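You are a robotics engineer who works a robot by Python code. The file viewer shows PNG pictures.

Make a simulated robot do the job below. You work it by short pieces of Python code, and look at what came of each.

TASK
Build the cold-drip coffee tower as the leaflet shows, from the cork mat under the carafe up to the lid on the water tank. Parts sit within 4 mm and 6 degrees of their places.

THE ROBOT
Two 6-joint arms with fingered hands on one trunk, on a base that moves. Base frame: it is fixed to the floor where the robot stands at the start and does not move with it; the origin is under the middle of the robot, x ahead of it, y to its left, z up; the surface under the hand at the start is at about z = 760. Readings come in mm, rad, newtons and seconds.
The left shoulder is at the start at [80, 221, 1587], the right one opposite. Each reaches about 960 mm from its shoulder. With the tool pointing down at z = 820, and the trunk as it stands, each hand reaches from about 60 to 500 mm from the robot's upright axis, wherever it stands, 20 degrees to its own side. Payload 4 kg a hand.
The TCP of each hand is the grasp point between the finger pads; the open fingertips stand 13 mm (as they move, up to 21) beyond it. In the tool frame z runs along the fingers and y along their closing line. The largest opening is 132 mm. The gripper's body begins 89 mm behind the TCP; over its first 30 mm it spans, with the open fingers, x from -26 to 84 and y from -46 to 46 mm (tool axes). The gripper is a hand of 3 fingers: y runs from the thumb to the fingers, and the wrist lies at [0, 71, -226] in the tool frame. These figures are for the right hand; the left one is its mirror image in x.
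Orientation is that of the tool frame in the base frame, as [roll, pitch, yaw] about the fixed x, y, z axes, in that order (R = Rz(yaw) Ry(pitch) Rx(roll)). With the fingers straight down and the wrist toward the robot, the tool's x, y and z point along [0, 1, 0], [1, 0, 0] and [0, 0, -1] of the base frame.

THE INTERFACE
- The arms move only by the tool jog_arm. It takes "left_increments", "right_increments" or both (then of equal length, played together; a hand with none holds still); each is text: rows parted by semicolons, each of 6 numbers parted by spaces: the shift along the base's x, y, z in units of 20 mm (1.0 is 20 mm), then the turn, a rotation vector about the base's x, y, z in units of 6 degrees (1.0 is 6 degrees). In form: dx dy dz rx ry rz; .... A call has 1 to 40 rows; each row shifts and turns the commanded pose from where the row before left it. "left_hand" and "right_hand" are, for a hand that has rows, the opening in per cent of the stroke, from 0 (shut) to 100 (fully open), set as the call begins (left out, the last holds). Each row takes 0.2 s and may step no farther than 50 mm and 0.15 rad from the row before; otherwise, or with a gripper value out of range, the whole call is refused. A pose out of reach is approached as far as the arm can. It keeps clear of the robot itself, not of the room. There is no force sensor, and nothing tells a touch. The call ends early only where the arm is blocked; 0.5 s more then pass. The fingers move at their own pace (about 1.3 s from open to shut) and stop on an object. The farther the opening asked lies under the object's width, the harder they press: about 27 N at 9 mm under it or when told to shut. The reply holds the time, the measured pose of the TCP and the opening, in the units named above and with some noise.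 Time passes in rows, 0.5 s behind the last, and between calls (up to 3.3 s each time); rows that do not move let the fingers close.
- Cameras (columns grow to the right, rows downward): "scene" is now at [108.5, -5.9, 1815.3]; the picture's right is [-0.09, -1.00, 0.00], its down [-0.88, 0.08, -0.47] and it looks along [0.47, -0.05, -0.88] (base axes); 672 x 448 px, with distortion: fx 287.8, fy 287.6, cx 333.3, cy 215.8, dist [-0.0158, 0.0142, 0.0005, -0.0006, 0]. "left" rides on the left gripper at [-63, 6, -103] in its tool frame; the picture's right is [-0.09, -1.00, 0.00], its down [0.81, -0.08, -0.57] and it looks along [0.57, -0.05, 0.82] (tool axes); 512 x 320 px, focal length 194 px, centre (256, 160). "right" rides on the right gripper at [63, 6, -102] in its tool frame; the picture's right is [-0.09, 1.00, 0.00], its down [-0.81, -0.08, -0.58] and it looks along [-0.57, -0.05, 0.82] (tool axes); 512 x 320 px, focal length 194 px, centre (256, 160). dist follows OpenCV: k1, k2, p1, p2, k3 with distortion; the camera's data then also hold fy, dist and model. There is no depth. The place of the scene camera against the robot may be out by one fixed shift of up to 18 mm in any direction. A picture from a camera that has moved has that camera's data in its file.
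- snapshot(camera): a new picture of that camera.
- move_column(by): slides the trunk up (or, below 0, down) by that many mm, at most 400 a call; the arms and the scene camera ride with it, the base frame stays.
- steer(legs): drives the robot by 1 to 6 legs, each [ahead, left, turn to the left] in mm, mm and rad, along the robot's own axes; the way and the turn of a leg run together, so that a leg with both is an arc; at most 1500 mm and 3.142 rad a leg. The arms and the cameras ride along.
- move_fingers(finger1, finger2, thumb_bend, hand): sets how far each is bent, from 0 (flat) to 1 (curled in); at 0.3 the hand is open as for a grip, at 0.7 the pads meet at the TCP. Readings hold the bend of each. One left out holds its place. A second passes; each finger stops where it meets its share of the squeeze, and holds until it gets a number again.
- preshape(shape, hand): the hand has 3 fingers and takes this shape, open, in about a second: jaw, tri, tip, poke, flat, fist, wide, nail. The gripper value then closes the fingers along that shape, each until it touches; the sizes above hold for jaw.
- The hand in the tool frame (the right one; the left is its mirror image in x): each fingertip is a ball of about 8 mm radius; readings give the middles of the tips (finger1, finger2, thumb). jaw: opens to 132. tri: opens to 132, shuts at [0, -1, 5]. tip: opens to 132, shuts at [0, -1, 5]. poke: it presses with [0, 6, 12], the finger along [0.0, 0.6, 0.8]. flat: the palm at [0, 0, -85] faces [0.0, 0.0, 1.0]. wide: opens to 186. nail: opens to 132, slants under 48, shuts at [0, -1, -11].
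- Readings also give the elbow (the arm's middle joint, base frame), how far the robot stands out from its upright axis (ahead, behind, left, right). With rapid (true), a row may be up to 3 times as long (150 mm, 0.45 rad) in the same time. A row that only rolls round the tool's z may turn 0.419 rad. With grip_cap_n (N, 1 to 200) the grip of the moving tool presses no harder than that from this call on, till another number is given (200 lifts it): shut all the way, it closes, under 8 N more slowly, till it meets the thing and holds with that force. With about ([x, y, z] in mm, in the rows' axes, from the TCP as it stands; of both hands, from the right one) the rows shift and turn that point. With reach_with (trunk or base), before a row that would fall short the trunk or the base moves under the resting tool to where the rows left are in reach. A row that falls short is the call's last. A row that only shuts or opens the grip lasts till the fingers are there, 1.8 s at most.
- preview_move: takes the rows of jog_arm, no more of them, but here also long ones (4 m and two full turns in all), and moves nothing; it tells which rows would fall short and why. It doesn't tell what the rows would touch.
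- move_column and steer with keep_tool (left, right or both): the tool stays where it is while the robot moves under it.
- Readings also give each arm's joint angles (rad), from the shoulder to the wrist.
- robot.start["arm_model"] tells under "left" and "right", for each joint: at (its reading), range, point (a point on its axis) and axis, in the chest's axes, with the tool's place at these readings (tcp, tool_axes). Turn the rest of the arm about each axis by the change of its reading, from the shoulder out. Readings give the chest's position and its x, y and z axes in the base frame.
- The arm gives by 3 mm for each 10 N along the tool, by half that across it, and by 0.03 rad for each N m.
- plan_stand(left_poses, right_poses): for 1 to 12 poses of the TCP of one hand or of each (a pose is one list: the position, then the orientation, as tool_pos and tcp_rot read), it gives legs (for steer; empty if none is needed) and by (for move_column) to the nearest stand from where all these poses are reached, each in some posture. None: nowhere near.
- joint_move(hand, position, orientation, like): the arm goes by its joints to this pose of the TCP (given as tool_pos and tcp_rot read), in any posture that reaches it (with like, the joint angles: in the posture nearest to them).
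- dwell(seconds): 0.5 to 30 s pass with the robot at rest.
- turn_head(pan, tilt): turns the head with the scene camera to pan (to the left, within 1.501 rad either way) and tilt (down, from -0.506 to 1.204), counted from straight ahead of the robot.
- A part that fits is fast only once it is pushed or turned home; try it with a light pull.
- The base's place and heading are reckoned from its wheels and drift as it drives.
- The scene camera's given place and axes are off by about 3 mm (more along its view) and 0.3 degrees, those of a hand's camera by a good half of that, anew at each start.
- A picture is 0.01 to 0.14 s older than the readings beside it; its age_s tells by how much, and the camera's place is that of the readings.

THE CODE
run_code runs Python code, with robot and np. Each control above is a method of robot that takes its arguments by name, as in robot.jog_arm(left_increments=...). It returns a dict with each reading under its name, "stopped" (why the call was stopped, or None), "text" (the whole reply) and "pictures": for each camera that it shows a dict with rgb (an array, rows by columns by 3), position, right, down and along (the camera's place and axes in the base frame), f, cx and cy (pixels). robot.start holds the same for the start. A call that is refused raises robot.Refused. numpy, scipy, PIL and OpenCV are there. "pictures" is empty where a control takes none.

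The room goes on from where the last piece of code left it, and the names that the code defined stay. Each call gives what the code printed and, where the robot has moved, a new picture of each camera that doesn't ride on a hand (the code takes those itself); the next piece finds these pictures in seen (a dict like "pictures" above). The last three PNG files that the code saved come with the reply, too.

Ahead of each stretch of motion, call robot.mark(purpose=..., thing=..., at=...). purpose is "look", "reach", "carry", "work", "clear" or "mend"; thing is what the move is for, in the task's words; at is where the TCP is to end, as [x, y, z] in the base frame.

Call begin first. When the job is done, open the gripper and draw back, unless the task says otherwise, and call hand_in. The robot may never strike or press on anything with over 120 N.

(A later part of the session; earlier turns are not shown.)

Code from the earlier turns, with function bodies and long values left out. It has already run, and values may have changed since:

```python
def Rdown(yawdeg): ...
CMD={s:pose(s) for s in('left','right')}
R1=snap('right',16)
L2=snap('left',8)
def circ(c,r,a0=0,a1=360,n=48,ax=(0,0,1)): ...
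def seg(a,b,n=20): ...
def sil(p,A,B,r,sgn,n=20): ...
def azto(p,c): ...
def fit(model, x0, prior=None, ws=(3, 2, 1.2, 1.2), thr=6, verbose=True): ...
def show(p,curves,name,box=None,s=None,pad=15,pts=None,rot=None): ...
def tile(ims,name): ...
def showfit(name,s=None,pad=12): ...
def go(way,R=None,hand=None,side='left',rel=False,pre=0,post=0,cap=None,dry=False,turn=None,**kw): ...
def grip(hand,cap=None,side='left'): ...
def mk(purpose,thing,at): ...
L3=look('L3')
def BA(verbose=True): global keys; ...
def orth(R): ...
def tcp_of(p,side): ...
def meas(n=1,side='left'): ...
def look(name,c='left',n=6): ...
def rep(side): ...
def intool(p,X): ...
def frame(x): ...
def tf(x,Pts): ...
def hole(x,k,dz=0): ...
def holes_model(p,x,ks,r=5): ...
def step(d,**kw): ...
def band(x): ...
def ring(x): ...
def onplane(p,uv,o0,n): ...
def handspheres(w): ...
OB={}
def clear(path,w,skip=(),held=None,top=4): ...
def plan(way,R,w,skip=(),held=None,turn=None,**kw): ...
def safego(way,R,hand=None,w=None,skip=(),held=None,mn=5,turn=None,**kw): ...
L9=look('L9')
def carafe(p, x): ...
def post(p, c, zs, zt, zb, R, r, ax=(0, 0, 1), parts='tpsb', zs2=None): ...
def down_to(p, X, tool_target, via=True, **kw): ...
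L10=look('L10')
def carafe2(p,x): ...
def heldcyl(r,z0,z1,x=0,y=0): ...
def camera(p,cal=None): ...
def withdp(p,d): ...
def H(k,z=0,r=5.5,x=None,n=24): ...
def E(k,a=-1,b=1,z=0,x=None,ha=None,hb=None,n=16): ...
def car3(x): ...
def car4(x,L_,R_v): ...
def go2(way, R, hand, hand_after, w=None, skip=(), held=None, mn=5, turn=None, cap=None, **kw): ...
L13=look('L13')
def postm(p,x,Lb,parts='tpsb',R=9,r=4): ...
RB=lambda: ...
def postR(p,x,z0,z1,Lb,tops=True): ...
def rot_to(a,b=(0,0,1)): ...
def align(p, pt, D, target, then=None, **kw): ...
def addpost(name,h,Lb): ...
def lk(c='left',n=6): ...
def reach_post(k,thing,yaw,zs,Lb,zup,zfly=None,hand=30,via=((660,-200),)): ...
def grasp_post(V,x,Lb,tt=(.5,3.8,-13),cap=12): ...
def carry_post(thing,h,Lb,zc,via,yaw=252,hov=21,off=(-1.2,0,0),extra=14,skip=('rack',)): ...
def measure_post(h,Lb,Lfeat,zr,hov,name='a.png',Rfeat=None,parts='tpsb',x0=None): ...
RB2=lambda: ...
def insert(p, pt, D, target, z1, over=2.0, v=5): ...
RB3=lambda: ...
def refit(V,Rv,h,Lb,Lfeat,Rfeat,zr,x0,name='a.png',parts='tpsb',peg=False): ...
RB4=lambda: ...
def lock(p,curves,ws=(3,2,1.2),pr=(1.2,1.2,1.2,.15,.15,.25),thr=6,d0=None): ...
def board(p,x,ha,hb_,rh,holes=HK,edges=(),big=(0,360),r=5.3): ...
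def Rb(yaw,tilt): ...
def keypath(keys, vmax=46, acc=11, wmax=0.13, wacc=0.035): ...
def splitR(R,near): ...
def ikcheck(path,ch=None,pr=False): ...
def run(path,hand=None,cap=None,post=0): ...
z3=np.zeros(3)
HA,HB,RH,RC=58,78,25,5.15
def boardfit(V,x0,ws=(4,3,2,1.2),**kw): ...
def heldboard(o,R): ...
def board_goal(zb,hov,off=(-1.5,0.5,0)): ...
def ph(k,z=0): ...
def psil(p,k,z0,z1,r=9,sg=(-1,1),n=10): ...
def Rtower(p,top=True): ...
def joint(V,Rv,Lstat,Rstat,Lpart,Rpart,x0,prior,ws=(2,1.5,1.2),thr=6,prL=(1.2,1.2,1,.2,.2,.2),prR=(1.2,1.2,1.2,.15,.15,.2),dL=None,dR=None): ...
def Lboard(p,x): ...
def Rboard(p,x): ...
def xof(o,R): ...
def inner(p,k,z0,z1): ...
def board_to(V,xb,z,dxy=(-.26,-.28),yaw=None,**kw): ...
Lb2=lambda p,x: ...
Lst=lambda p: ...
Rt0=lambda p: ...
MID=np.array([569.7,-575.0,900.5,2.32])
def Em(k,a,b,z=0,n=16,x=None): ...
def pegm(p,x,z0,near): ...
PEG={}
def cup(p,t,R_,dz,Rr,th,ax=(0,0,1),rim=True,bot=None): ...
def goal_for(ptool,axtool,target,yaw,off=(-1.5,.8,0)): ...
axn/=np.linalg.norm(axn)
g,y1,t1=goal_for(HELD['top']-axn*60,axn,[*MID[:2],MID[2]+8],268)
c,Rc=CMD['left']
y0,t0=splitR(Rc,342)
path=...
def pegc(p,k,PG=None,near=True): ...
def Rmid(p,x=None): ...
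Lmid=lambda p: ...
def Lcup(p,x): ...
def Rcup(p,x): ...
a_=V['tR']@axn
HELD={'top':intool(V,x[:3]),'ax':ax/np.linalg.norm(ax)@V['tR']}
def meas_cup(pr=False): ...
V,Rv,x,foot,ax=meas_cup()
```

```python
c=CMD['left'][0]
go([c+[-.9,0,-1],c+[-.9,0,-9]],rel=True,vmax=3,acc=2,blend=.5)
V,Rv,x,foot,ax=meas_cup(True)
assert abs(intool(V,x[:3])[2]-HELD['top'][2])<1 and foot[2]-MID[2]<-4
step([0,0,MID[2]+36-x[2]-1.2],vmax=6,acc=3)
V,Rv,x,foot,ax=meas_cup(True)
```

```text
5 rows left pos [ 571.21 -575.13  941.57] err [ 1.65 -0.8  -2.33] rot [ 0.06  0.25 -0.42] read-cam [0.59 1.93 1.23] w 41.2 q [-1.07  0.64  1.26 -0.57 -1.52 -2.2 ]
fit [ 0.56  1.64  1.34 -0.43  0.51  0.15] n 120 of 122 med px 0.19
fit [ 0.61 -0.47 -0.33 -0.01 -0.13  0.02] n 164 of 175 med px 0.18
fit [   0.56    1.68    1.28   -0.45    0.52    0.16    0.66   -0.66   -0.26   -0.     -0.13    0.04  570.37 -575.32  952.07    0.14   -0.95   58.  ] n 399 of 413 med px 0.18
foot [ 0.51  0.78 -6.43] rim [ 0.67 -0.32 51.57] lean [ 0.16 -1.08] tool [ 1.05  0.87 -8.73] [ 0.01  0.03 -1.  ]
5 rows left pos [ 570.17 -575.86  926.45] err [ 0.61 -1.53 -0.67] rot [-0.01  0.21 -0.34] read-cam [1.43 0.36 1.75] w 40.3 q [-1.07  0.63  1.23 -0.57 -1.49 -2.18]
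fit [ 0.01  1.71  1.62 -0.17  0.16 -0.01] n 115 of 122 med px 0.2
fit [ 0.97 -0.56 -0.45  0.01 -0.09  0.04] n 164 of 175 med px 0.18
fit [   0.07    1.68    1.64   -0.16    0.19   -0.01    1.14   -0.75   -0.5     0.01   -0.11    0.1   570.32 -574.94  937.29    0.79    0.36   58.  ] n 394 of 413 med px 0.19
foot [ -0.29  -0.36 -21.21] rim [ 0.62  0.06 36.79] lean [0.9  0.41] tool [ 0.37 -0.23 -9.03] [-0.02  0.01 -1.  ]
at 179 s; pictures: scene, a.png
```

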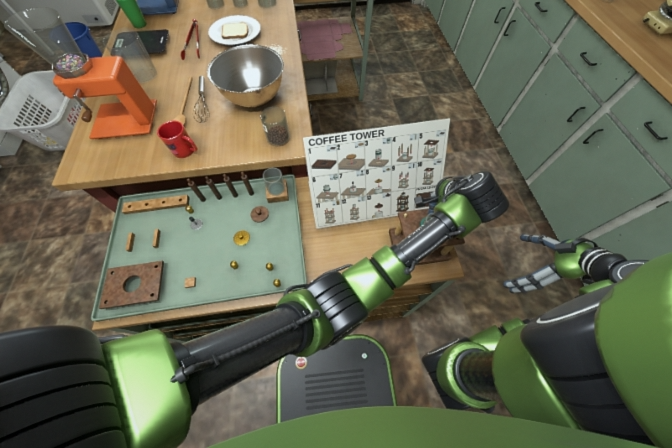

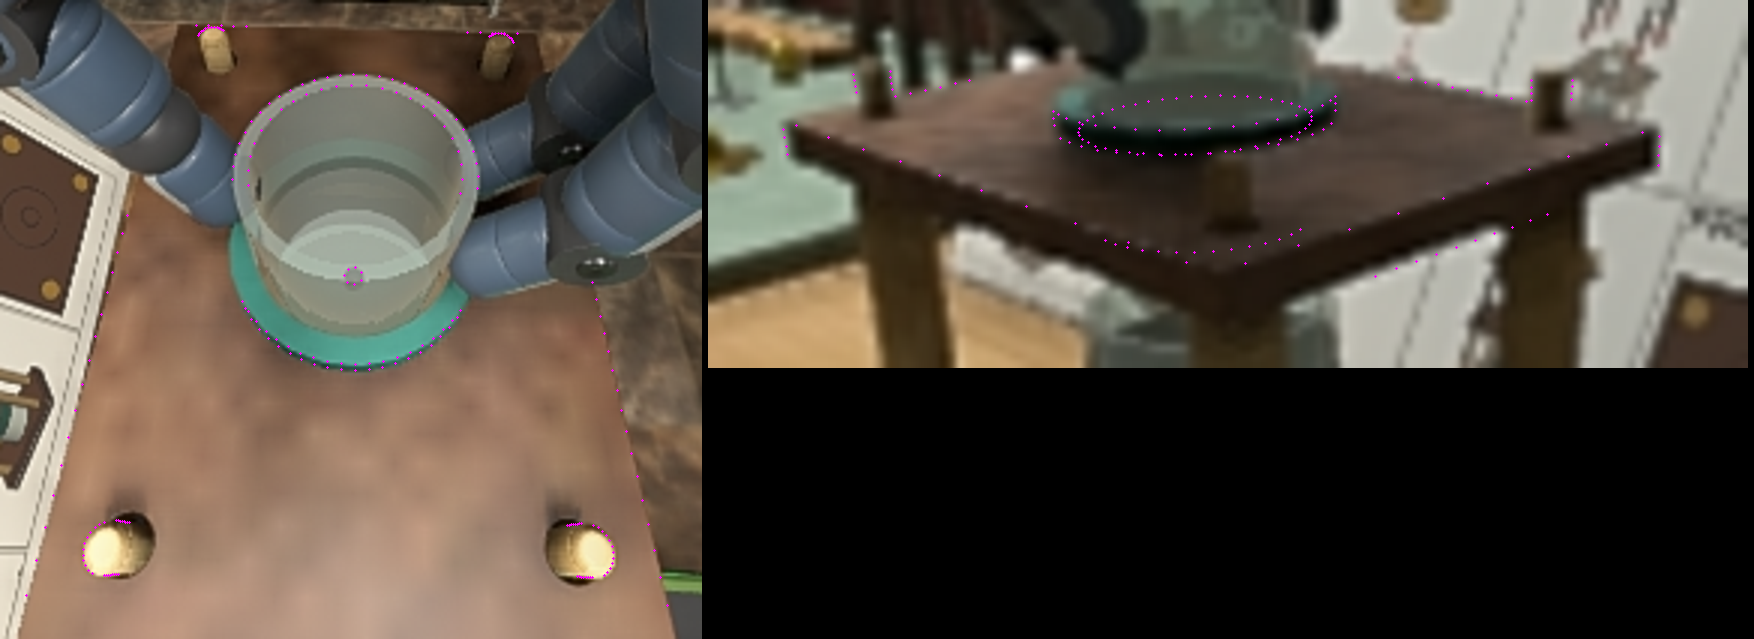

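```python
mk('clear','filter cup',CMD['left'][0]); grip(55)
V,Rv,x,foot,ax=meas_cup(True); CUP=x[:3].copy()
Vc=V
def cyl(p,c,r,z0,z1,top=True,bot=True,side=True,n=8):
    a=azto(p,c); A=np.array([c[0],c[1],z0]); B=np.array([c[0],c[1],z1]); out=[]
    if top: out.append(circ(B,r,a+90,a+270,14))
    if bot: out.append(circ(A,r,a-70,a+70,12))
    if side: out+=[sil(p,A+(B-A)*.2,A+(B-A)*.8,r,s_,n) for s_ in(-1,1)]
    return out
def tampm(p,x): # x,y,floor,disc r,knob r,knob bottom,knob top,rod r
    return [circ([x[0],x[1],x[2]+1.5],x[3],n=40)]+cyl(p,x,x[4],x[5],x[6])+cyl(p,x,x[7],x[2]+6,x[5]-12,False,False)
vs=[L9,L13,L10]
xt=fit(lambda x:[(withdp(v,[*x[8+3*i:11+3*i],0,0,0]),c) for i,v in enumerate(vs[:2]) for c in tampm(v,x)],[713,131,767,19,5.7,799,813,2.2]+[0]*6,prior=[3,3,2,2,2,4,4,1]+[.9]*6,ws=(3,2,1.2)); showfit('b.png')
```

```text
left pos [ 570.75 -575.27  925.76] err [ 1.19 -0.95 -1.37] rot [-0.02  0.34 -0.42] read-cam [ 1.25  1.07 -0.66] w 71.8 q [-1.07  0.63  1.23 -0.57 -1.49 -2.18]
[[-11.7, 43.8, 5.3], [12.9, 44.0, 5.4], [-0.4, -44.9, 4.2]]
fit [-0.44  1.56  0.49 -0.25  0.2   0.13] n 112 of 122 med px 0.18
fit [ 0.44 -0.33 -0.41  0.02 -0.12 -0.01] n 165 of 175 med px 0.17
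fit [  -0.49    1.56    0.48   -0.25    0.18    0.13    0.4    -0.57   -0.38    0.04   -0.12    0.    569.85 -575.27  936.92   -0.21   -0.49   58.  ] n 394 of 413 med px 0.18
foot [  0.39   0.3  -21.58] rim [ 0.15 -0.27 36.42] lean [-0.24 -0.56] tool [  1.04   0.46 -10.42] [ 0.    0.03 -1.  ]
fit [713.15 132.4  767.21  19.63   6.25 799.37 812.11   2.81   0.05  -0.17   0.68  -0.07   0.06  -0.94] n 194 of 196 med px 0.16
at 180 s; pictures: scene, a.png, b.png
```

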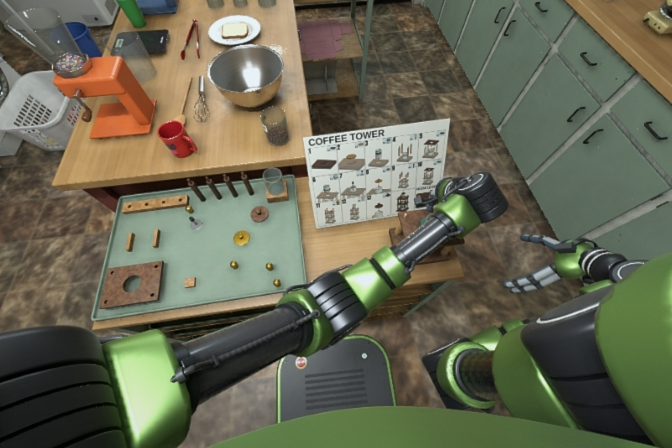

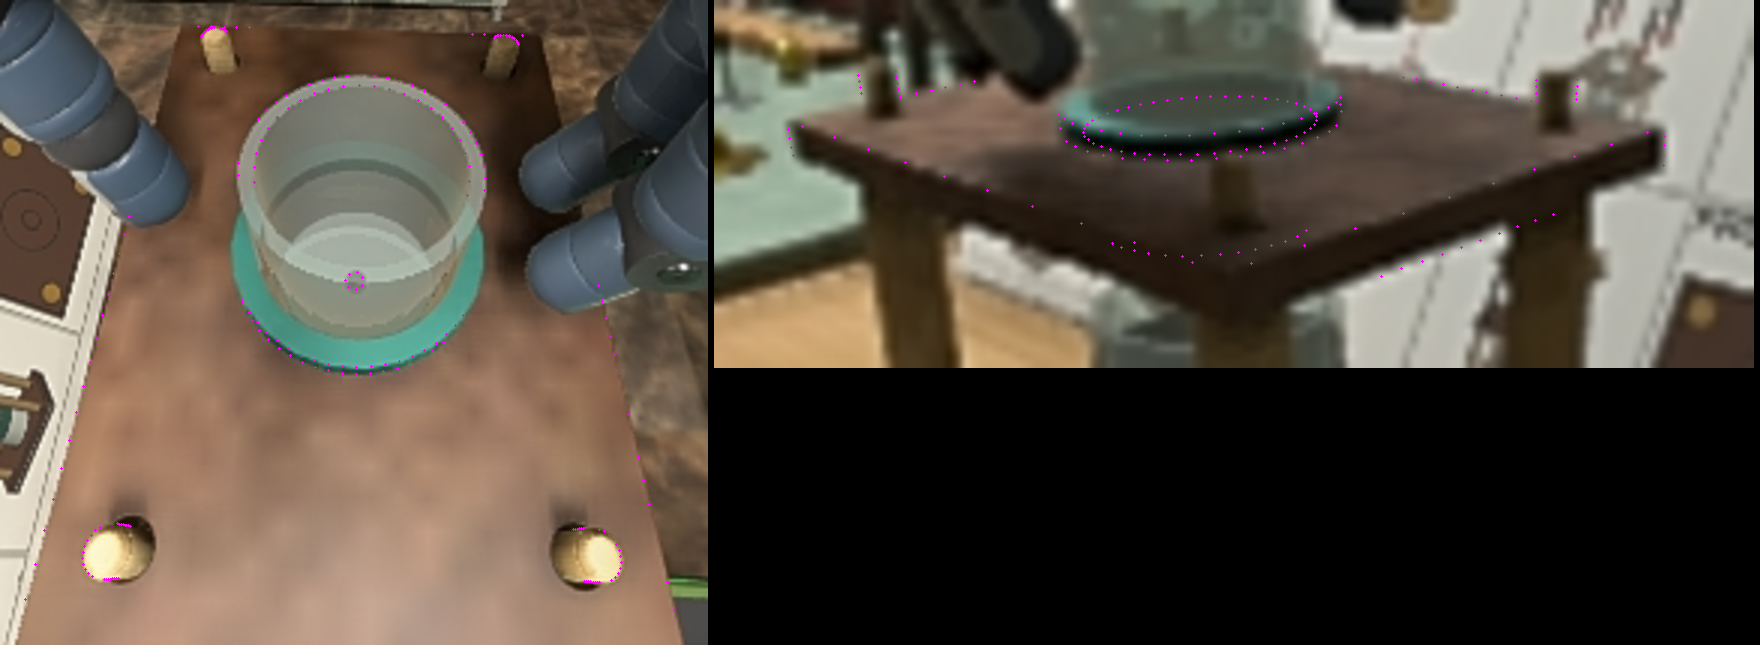

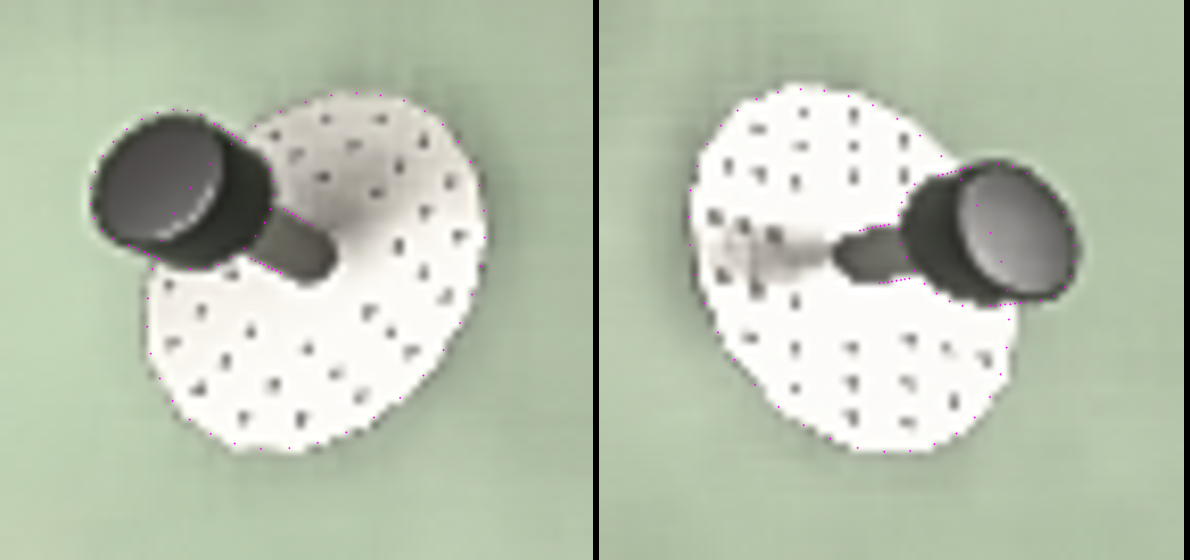

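```python
CUP=np.array([569.9,-575.1,936.8]); OB['cupT']=[(CUP[0],CUP[1],24,878,CUP[2]),(CUP[0],CUP[1],30,900,906)]
OB['tamp']=[(713,132,6,799,812.5),(713,132,3,767,800),(713,132,19.5,767,769)]
c,Rc=CMD['left']; y0,t0=splitR(Rc,268); gx=np.array([713,132,0])-Rdown(335)@[0,4,0]+[-1,.5,832]
path=keypath([(c,y0,t0),([c[0],c[1]+2,962],y0,t0),([590,-330,965],285,z3),([705,100,885],331,z3),(gx,335,z3)])
ikcheck(path); assert clear(path,72,skip=('mid',))>8
mk('reach','filter',gx-[0,0,20]); run(path)
V=lk(); xt=fit(lambda x:[(V,c) for c in tampm(V,[x[0],x[1],x[2],19.5,6.1,x[2]+32.2,x[2]+45.2,2.7])],[713,132,767],prior=[4,4,1.2],ws=(5,3,2,1.2)); showfit('a.png',pad=40); kt=xt+[0,0,45.2]; print(intool(V,kt))
```

```text
rows 24 max err 0.0 at 14 min j4 1.24 min j6 -1.76 j7 -2.44..-2.18 max dq 0.13
clear [('cupT', 11.5, 1), ('tamp', 30.5, 24), ('cap1', 30.6, 24), ('pFL', 35.6, 0)]
24 rows left pos [715.62 133.98 831.15] err [ 1.93 -2.15 -0.85] rot [-0.42  0.01 -0.26] read-cam [0.28 2.12 0.25] w 72.1 q [ 0.27  0.28  1.51 -0.52 -1.32 -2.27]
fit [714.51 130.16 767.95] n 94 of 98 med px 0.18
[ 0.57  3.81 18.03]
at 186 s; pictures: scene, a.png
```

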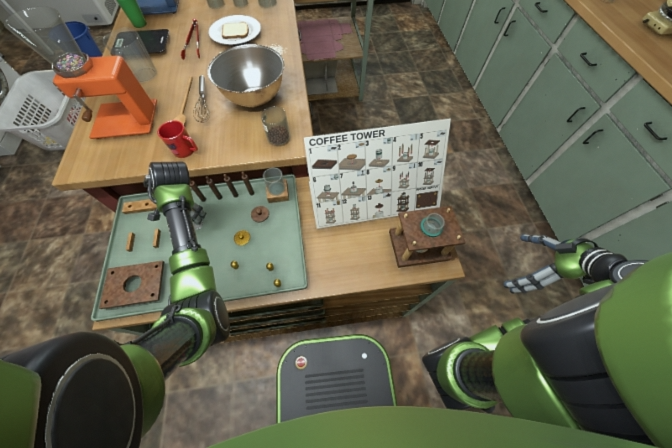

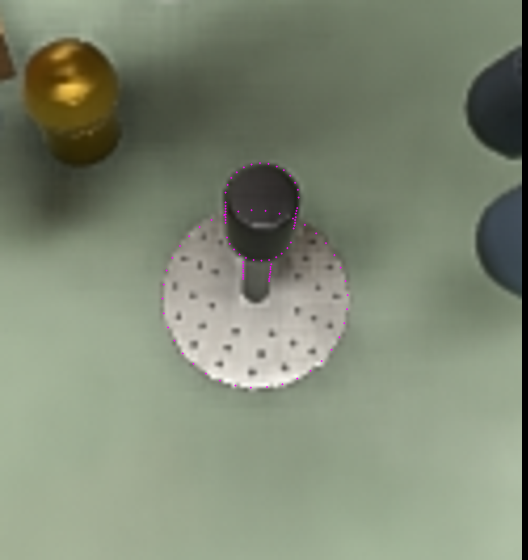

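```python
down_to(V,kt,[.3,4,-1.2],hand=24,vmax=8)
grip(0,cap=8)
def filt(p,x,knob=True):
    ax=np.array([x[3]/50,x[4]/50,1]); ax/=np.linalg.norm(ax); t=np.array(x[:3]); a=azto(p,t)
    return [circ(t-ax*43.7,19.5,a-75,a+75,24,ax),circ(t,6.1,a+100,a+260,12,ax),circ(t,6.1,a-60,a+60,8,ax),circ(t-ax*13,6.1,a-45,a+45,8,ax)]+[sil(p,t-ax*38,t-ax*27,2.7,s_,6) for s_ in(-1,1)]
V=lk(); x=fit(lambda x:[(V,c) for c in filt(V,x)],[*(V['tcp']+V['tR']@[.3,4,-1.2]),0,0],prior=[3,3,1.5,3,3],ws=(3,2,1.2)); ax=np.array([x[3]/50,x[4]/50,1])
HELD={'top':intool(V,x[:3]),'ax':ax/np.linalg.norm(ax)@V['tR']}; print(HELD); show(V,filt(V,x),'a.png',pad=40,s=6)
```

```text
d [  0.32  -0.08 -19.23]
4 rows left pos [715.88 134.44 811.29] err [ 1.86 -1.61 -1.48] rot [-0.4   0.06 -0.13] read-cam [ 0.92  1.56 -0.09] w 33.4 q [ 0.27  0.27  1.46 -0.53 -1.28 -2.24]
left pos [715.9  134.52 811.41] err [ 1.89 -1.52 -1.37] rot [-0.41  0.05 -0.12] read-cam [ 1.    1.48 -0.11] w 3.4 q [ 0.27  0.27  1.46 -0.53 -1.28 -2.24]
[[-11.4, 11.2, 5.2], [12.5, 11.4, 4.7], [-0.7, -8.0, 4.3]]
fit [714.69 130.03 812.26  -0.24  -0.92] n 51 of 64 med px 0.2
{'top': array([ 0.82,  4.59, -0.82]), 'ax': array([ 0.01,  0.03, -1.  ])}
at 190 s; pictures: scene, a.png
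```

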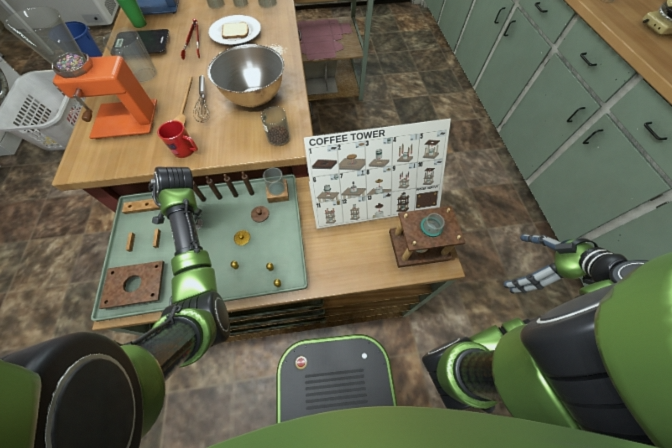

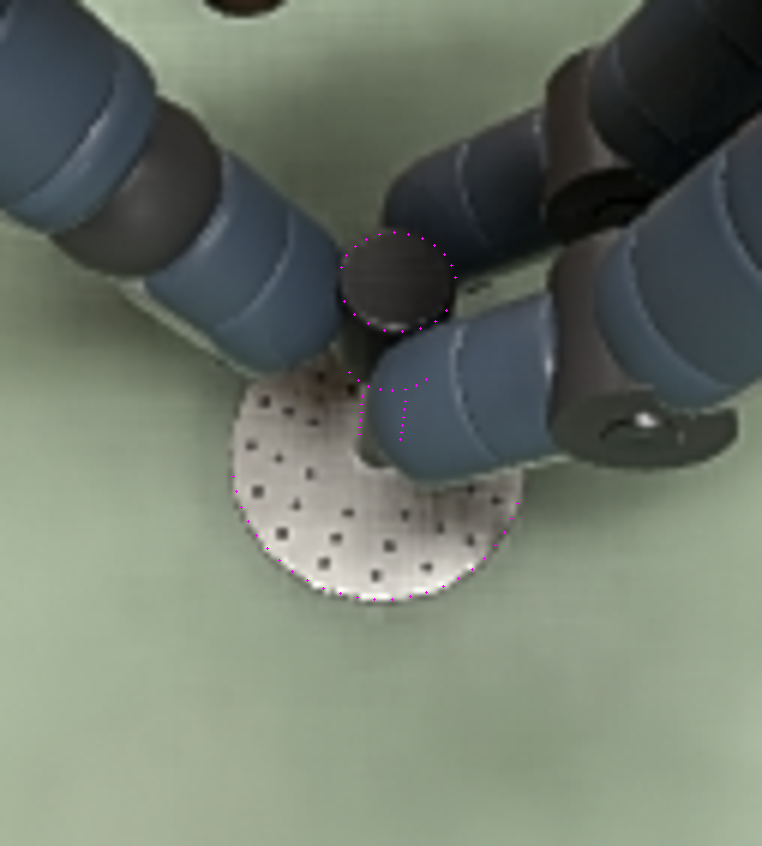

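```python
OB.pop('tamp'); mk('carry','filter',[570,-575,951])
step([0,0,22],vmax=10,acc=6)
V=lk(); a_=V['tR']@HELD['ax']; x=fit(lambda x:[(V,c) for c in filt(V,x)[:3]],[*(V['tcp']+V['tR']@HELD['top']),a_[0]*50,a_[1]*50],prior=[3,3,1.5,3,3],ws=(3,2,1.2)); ax=np.array([x[3]/50,x[4]/50,1])
top=intool(V,x[:3]); print(top,ax@V['tR']); show(V,filt(V,x),'b.png',pad=30,s=5)
assert np.linalg.norm(top-HELD['top'])<1.5
HELD={'top':top,'ax':ax/np.linalg.norm(ax)@V['tR']}
g,y1,t1=goal_for(HELD['top']-HELD['ax']*45.2,HELD['ax'],CUP+[0,0,8],268,off=(-1,.8,.8))
c,Rc=CMD['left']; y0,t0=splitR(Rc,335)
path=keypath([(c,y0,t0),([c[0]-15,c[1]-20,880],y0-3,t0),([610,-220,985],300,t1),([g[0],g[1]+25,1008],y1+2,t1),(g,y1,t1)],vmax=42,acc=9)
ikcheck(path); assert clear(path,5,held=heldcyl(20,40,46,0,3))>4
run(path)
V=lk(); Rv=lk('right'); tile([show(V,[],None,box=(130,40,382,300),s=3),show(Rv,[],None,box=(185,150,325,280),s=6)],'a.png')
```

```text
4 rows left pos [714.76 134.74 833.53] err [ 0.75 -1.31 -1.25] rot [-0.48  0.05 -0.19] read-cam [ 1.94  0.76 -1.53] w 3.6 q [ 0.27  0.28  1.51 -0.52 -1.33 -2.27]
fit [713.29 129.25 834.56  -1.46  -2.6 ] n 42 of 44 med px 0.19
[ 1.    5.6  -0.99] [-0.    0.07 -1.  ]
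rows 25 max err 0.0 at 0 min j4 1.30 min j6 -1.90 j7 -2.46..-2.26 max dq 0.1
clear [('cupT', 5.8, 25), ('cap1', 25.3, 0), ('mid', 42.1, 25), ('pBL', 51.2, 20)]
25 rows left pos [ 575.76 -573.91  987.52] err [ 1.3  -0.42 -1.92] rot [-0.14  0.45 -0.02] read-cam [ 0.94  0.11 -0.52] w 3.6 q [-1.04  0.69  1.31 -0.52 -1.63 -2.26]
at 197 s; pictures: scene, b.png, a.png
```

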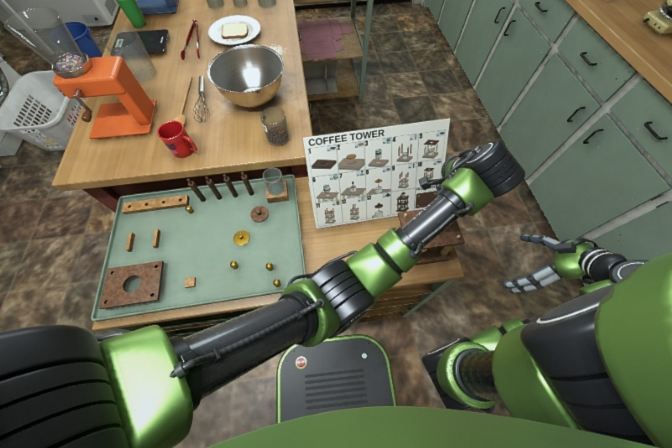

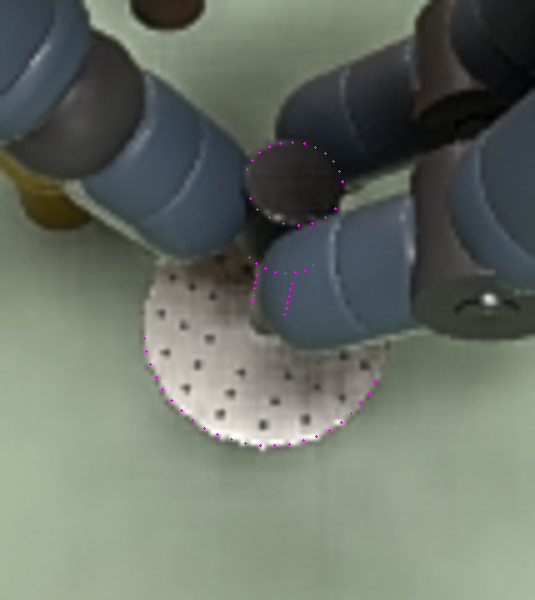

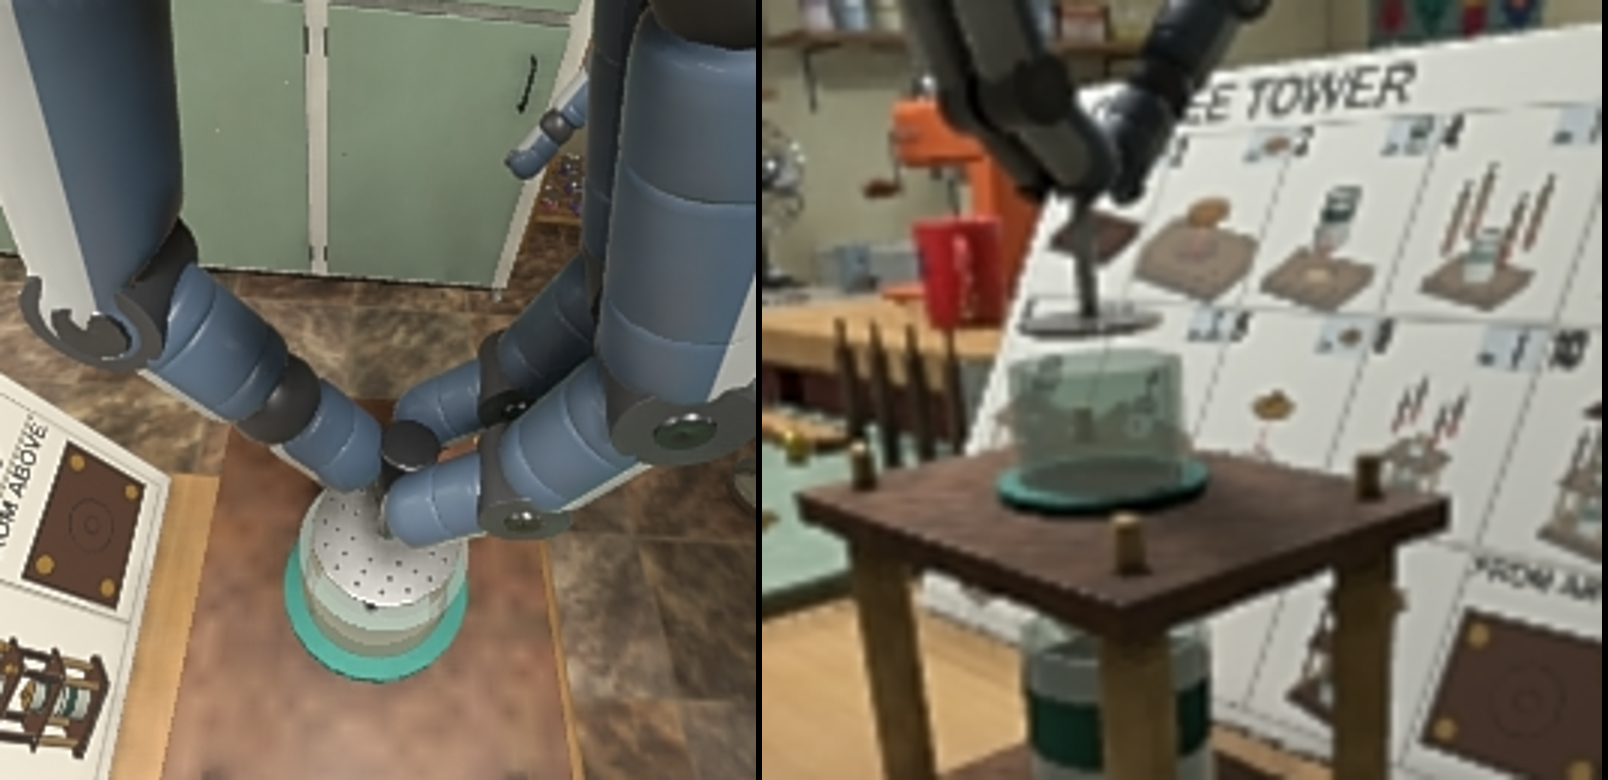

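```python
def ringL(p): a=azto(p,CUP); return [circ(CUP-[0,0,31],30,a-80,a+80,20)]
LmidC=lambda p:[Em('F',.1,.9),Em('B',-.5,.9)]+pegc(p,'FL')+pegc(p,'BL')+ringL(p)
def Rfilt(p,x):
    ax=np.array([x[3]/50,x[4]/50,1]); ax/=np.linalg.norm(ax); t=np.array(x[:3]); a=azto(p,t)
    return [circ(t-ax*45.2,19.5,a-85,a+85,16,ax)]+[sil(p,t-ax*40,t-ax*30,2.6,s_,6) for s_ in(-1,1)]
def meas_filt(V,Rv):
    lock(V,LmidC(V),ws=(4,3,2,1.2),pr=(1.5,1.5,1,.2,.2,.2)); lock(Rv,Rmid(Rv)+Rt0(Rv),ws=(2,1.5,1.2))
    a_=V['tR']@HELD['ax']; x=fit(lambda x:[(V,c) for c in filt(V,x)[:3]],[*(V['tcp']+V['tR']@HELD['top']),a_[0]*50,a_[1]*50],prior=[3,3,1.5,3,3],ws=(3,2,1.2))
    x=joint(V,Rv,LmidC,lambda p:Rmid(p)+Rt0(p),lambda p,x:filt(p,x)[:3],Rfilt,x,[3,3,2,3,3],dL=V['dp'],dR=Rv['dp'],ws=(1.5,1.2))
    ax=np.array([x[3]/50,x[4]/50,1]); foot=x[:3]-ax*45.2; print('disc-rim',foot-CUP,'lean',np.degrees(ax[:2]),'tool',intool(V,x[:3]),ax@V['tR'])
    tile([show(V,LmidC(V)+filt(V,x)[:3]+[circ(CUP,24,0,180,20),circ(CUP,21,0,180,20)],None,s=4,pad=10),show(Rv,Rfilt(Rv,x)+[circ(CUP,24),circ(CUP-[0,0,31],30)],None,s=12,pad=10)],'a.png')
    return x,foot,ax
x,foot,ax=meas_filt(V,Rv)
```

```text
fit [-0.81  0.03  0.66  0.02  0.04  0.14] n 105 of 108 med px 0.17
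fit [ 0.78 -0.46 -0.26 -0.02 -0.1   0.02] n 165 of 175 med px 0.15
fit [ 569.54 -573.03  992.62   -0.48    0.21] n 43 of 44 med px 0.23
fit [  -0.77   -0.23    0.68    0.1     0.04    0.14    0.87   -0.56   -0.38   -0.01   -0.12    0.05  569.58 -574.19  991.12   -0.55   -0.55] n 339 of 355 med px 0.17
disc-rim [0.18 1.41 9.12] lean [-0.63 -0.63] tool [ 0.39  5.68 -2.61] [ 0.01  0.09 -1.  ]
at 197 s; pictures: a.png
```

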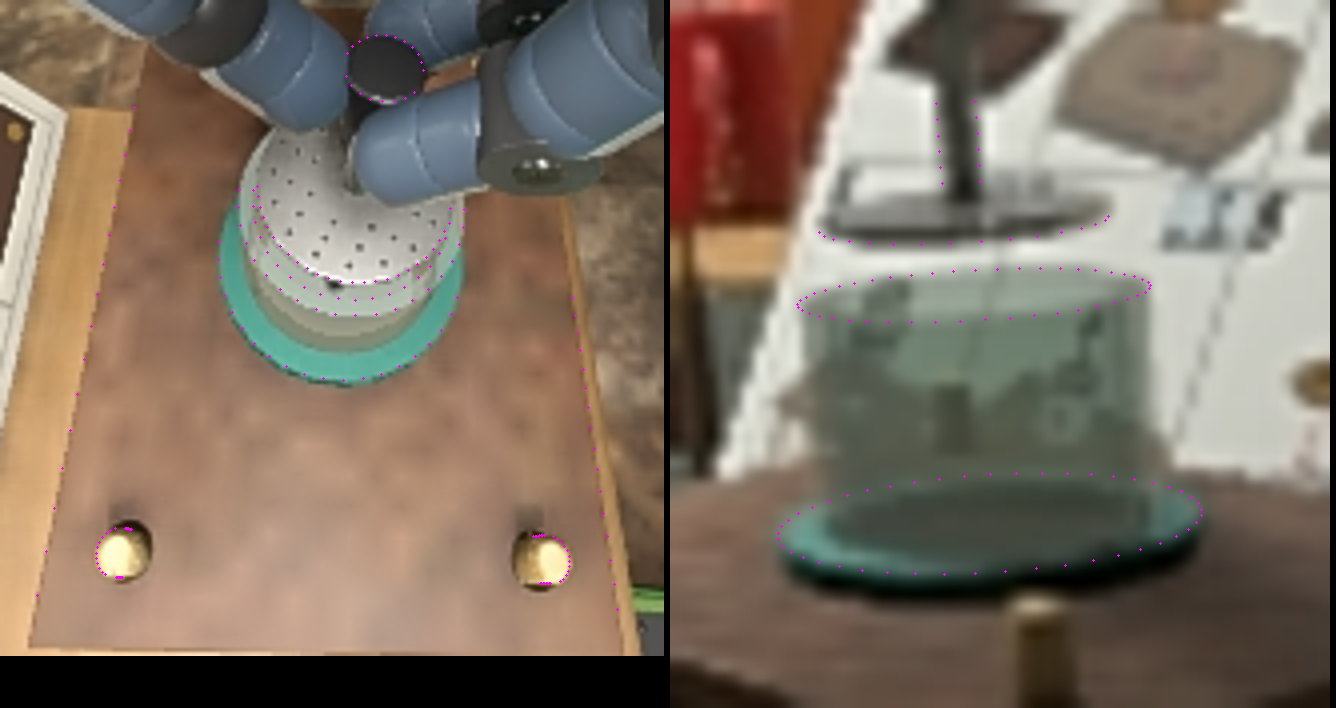

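```python
HELD={'top':intool(V,x[:3]),'ax':ax/np.linalg.norm(ax)@V['tR']}
c=CMD['left'][0]
go([c+[-.2,-1.4,-4],c+[-.2,-1.4,-14]],rel=True,vmax=4,acc=3,blend=1)
V=lk(); Rv=lk('right'); x,foot,ax=meas_filt(V,Rv); print(V['tcp'])
```

```text
5 rows left pos [ 576.47 -575.06  972.47] err [ 2.22 -0.18 -2.97] rot [-0.28  0.39 -0.01] read-cam [-0.97  1.76 -0.17] w 3.6 q [-1.04  0.68  1.29 -0.52 -1.6  -2.24]
fit [-0.89  1.18  1.41  0.06  0.4  -0.02] n 105 of 108 med px 0.19
fit [ 0.74 -0.37 -0.21 -0.02 -0.09 -0.  ] n 166 of 175 med px 0.12
fit [ 569.43 -572.92  978.39   -0.17    0.33] n 40 of 44 med px 0.14
fit [  -0.66    1.03    1.42    0.11    0.47   -0.      0.74   -0.45   -0.31   -0.01   -0.11    0.01  569.49 -573.16  978.1    -0.44    0.44] n 334 of 355 med px 0.18
disc-rim [-0.01  1.55 -3.9 ] lean [-0.51  0.5 ] tool [-0.48  5.83 -3.83] [-0.01  0.09 -1.  ]
[ 574.96 -573.84  973.8 ]
at 198 s; pictures: scene, a.png
```

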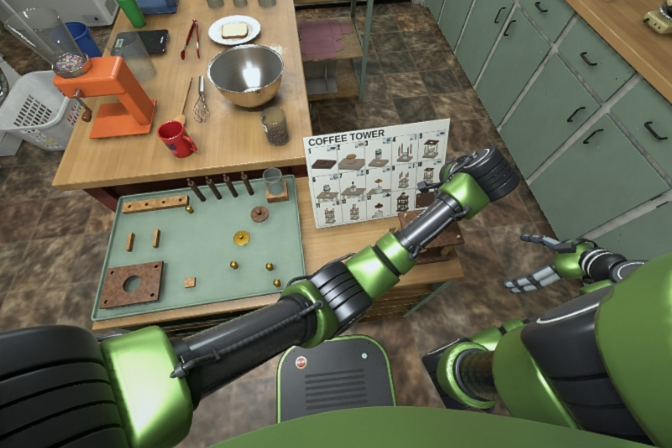

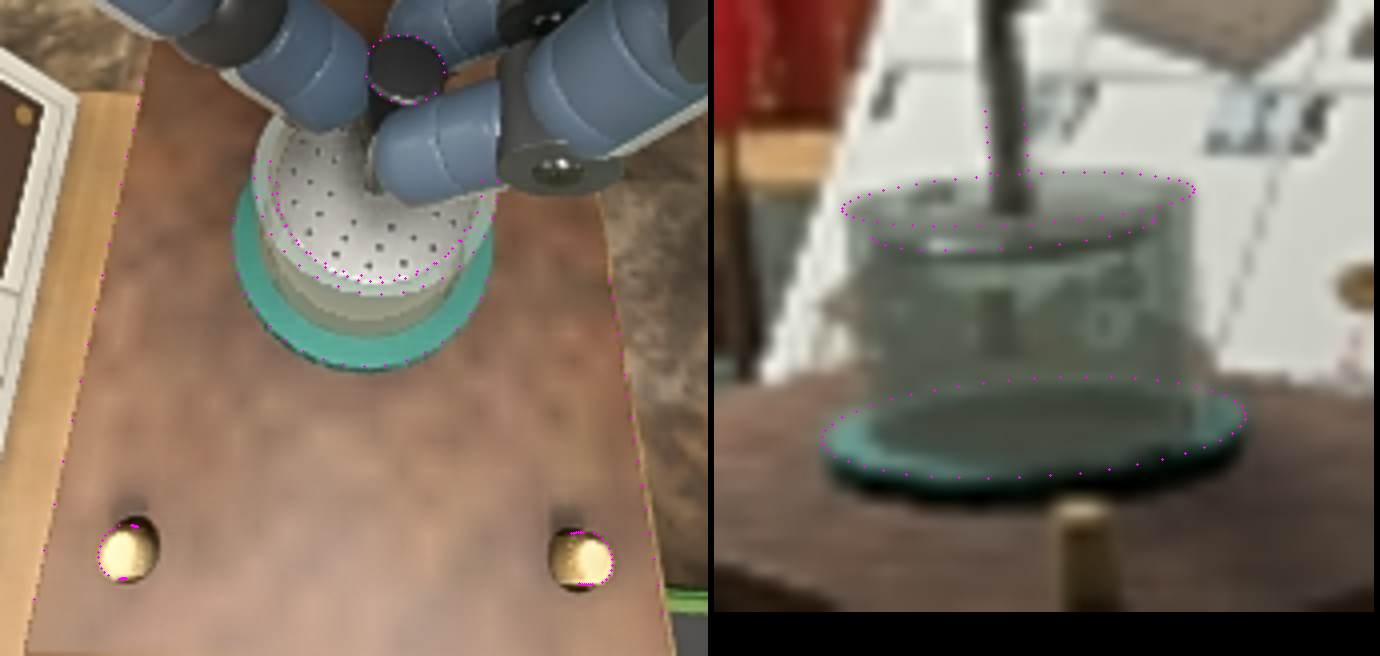

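```python
step([0,-.3,-22.5],vmax=7,acc=3)
mk('clear','filter',CMD['left'][0]); grip(22)
V=lk(); Rv=lk('right'); lock(V,LmidC(V),ws=(4,3,2,1.2),pr=(1.5,1.5,1,.2,.2,.2)); lock(Rv,Rmid(Rv)+Rt0(Rv),ws=(2,1.5,1.2))
kt=CUP+[0,0,-55+45.2]
tile([show(V,[circ(kt,6.1,n=16),circ(kt-[0,0,43.7],19.5),circ(CUP,24)],None,s=7,pad=20),show(Rv,[circ(kt,6.1,n=10),circ(kt-[0,0,13],6.1,n=10),circ(CUP,24),circ(CUP-[0,0,31],30)],None,s=10,pad=18)],'a.png')
```

```text
5 rows left pos [ 576.43 -576.52  950.78] err [ 2.17 -1.33 -2.16] rot [-0.2   0.43  0.01] read-cam [ 0.47  1.32 -0.18] w 3.6 q [-1.04  0.67  1.25 -0.52 -1.55 -2.22]
left pos [ 576.33 -576.42  950.68] err [ 2.08 -1.23 -2.26] rot [-0.2   0.42  0.01] read-cam [ 0.47  1.22 -0.18] w 29.3 q [-1.04  0.67  1.25 -0.52 -1.55 -2.22]
[[-12.9, 21.8, 5.4], [12.0, 22.1, 5.5], [-0.1, -23.5, 4.0]]
fit [ 0.81  1.58  1.19 -0.05  0.87  0.11] n 105 of 108 med px 0.15
fit [ 0.5  -0.38 -0.14 -0.02 -0.1  -0.01] n 165 of 175 med px 0.17
at 201 s; pictures: scene, a.png
```

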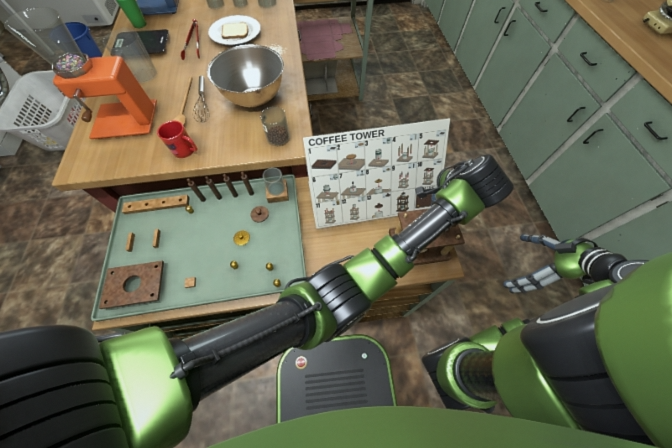

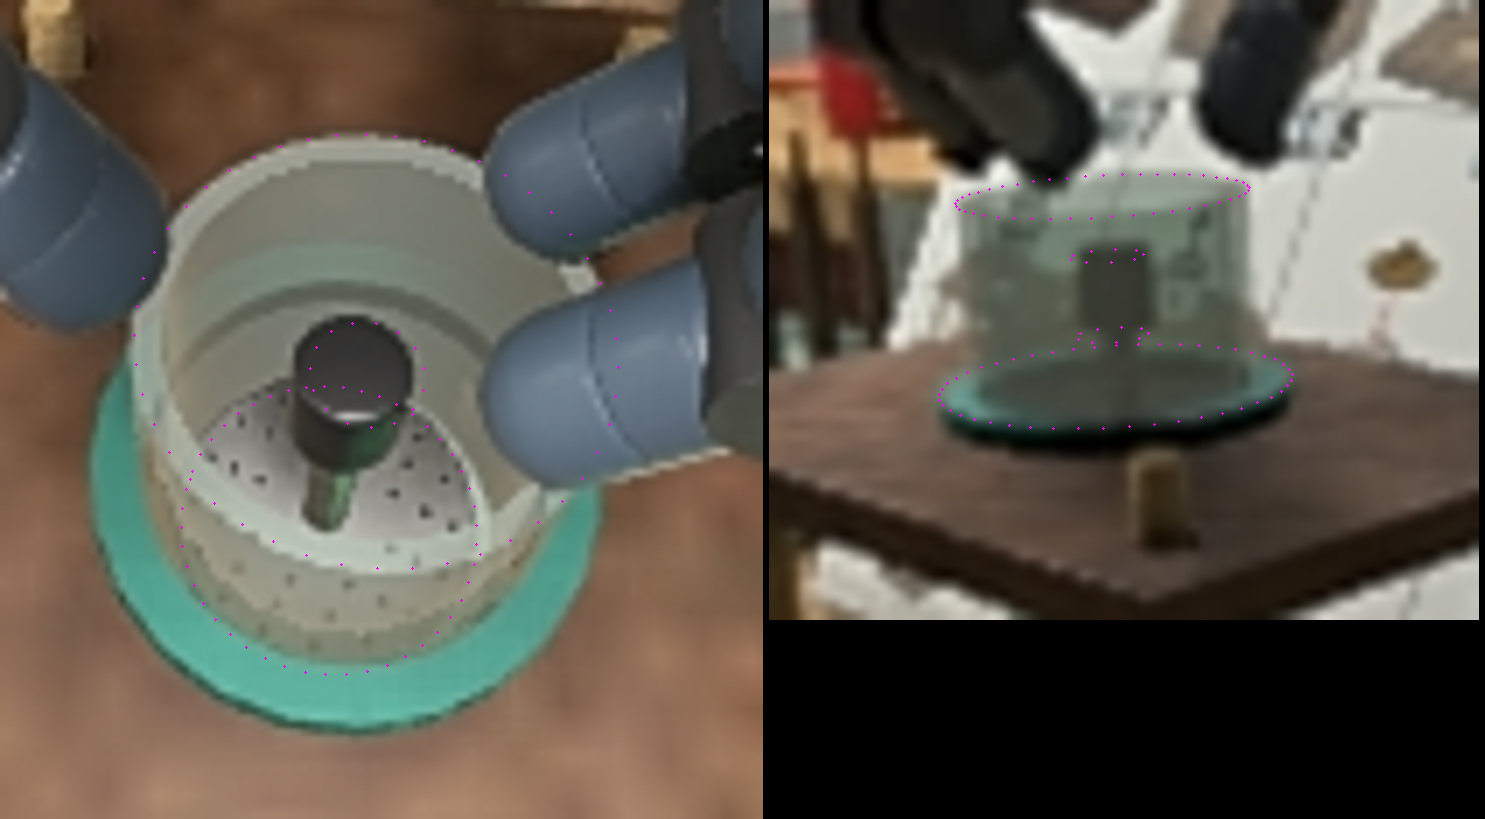

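```python
gx=np.array([648,-20,0])-Rdown(325)@[0,4,0]+[-1.2,.5,812]
c,Rc=CMD['left']; y0,t0=splitR(Rc,268)
path=keypath([(c,y0,t0),([c[0],c[1]+8,972],y0+1,t0),([595,-350,962],285,z3),([643,-50,862],321,z3),(gx,325,z3)])
ikcheck(path); assert clear(path[1:],32,skip=('mid',))>3
mk('reach','brass drip plate',gx-[0,0,24]); run(path)
V=lk(); cg=np.array([648,-20,775.])
tile([show(v,[circ(cg,26,n=4)],None,s=s_,pad=12) for v,s_ in((V,6),(L3,8),(R1,16))],'a.png')
tile([show(v,[circ([728,-74,778],29,n=4),circ([728,-74,803],8,n=4)],None,s=s_,pad=10) for v,s_ in((L13,8),(L2,10),(R1,16))],'b.png')
```

```text
rows 19 max err 0.0 at 18 min j4 1.26 min j6 -1.75 j7 -2.34..-2.15 max dq 0.13
clear [('cupT', 8.7, 0), ('gold', 17.1, 18), ('pBL', 44.4, 3), ('pFL', 52.1, 3)]
19 rows left pos [649.12 -16.73 809.99] err [ 0.03 -0.5  -2.01] rot [-0.44 -0.05 -0.58] read-cam [0.48 0.93 0.41] w 29.6 q [-0.04  0.02  1.77 -0.57 -1.4  -2.16]
at 205 s; pictures: scene, a.png, b.png
```

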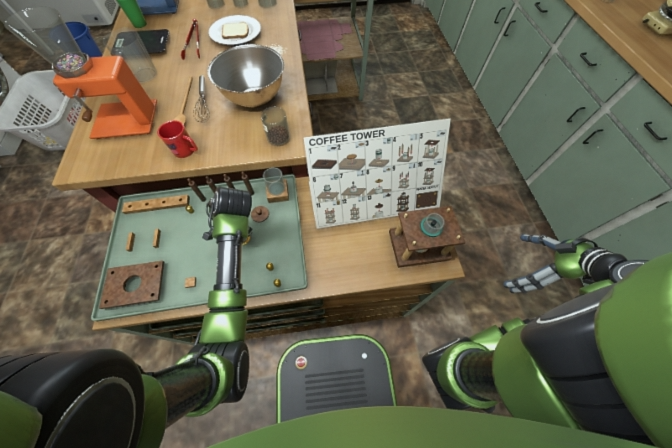

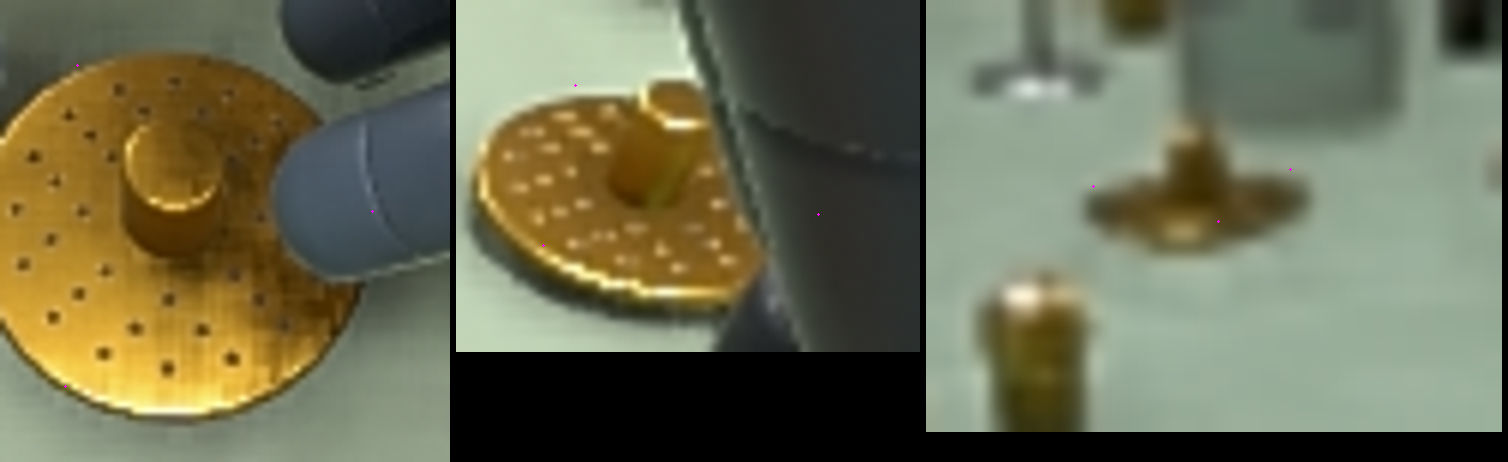

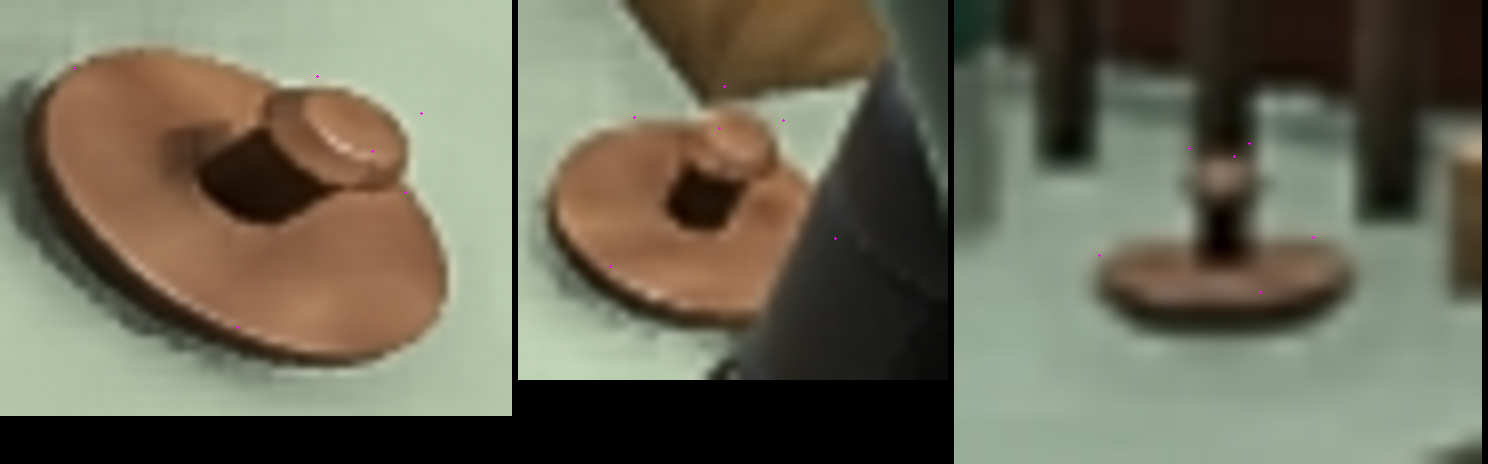

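```python
def goldm(p,x,arc=(0,360),knob=True): # x,y,plate top z,R,knob r,knob top z
    a=azto(p,x); out=[circ([x[0],x[1],x[2]-1.5],x[3],arc[0],arc[1],36)]
    if knob: out+=[circ([x[0],x[1],x[2]],x[4],a-70,a+70,12),circ([x[0],x[1],x[5]-.5],x[4]-.3,n=20)]
    return out
xg=fit(lambda x:[(V,c) for c in goldm(V,x,(-75,215))]+[(withdp(L9,[*x[6:9],0,0,0]),c) for c in goldm(L9,x,(-110,100))]+[(withdp(L3,[*x[9:12],0,0,0]),c) for c in goldm(L3,x,(30,200),False)],[648,-20,773.5,26,6.5,788]+[0]*6,prior=[3,3,3,2,2,3]+[1.]*6,ws=(3,2,1.2)); showfit('a.png'); print(intool(V,[xg[0],xg[1],xg[5]]))
```

```text
fit [648.44 -20.02 774.57  25.66   6.57 788.65   0.38  -1.06   0.49   0.49   0.45   0.58] n 162 of 172 med px 0.17
[ 1.25  2.95 21.36]
at 205 s; pictures: a.png
```

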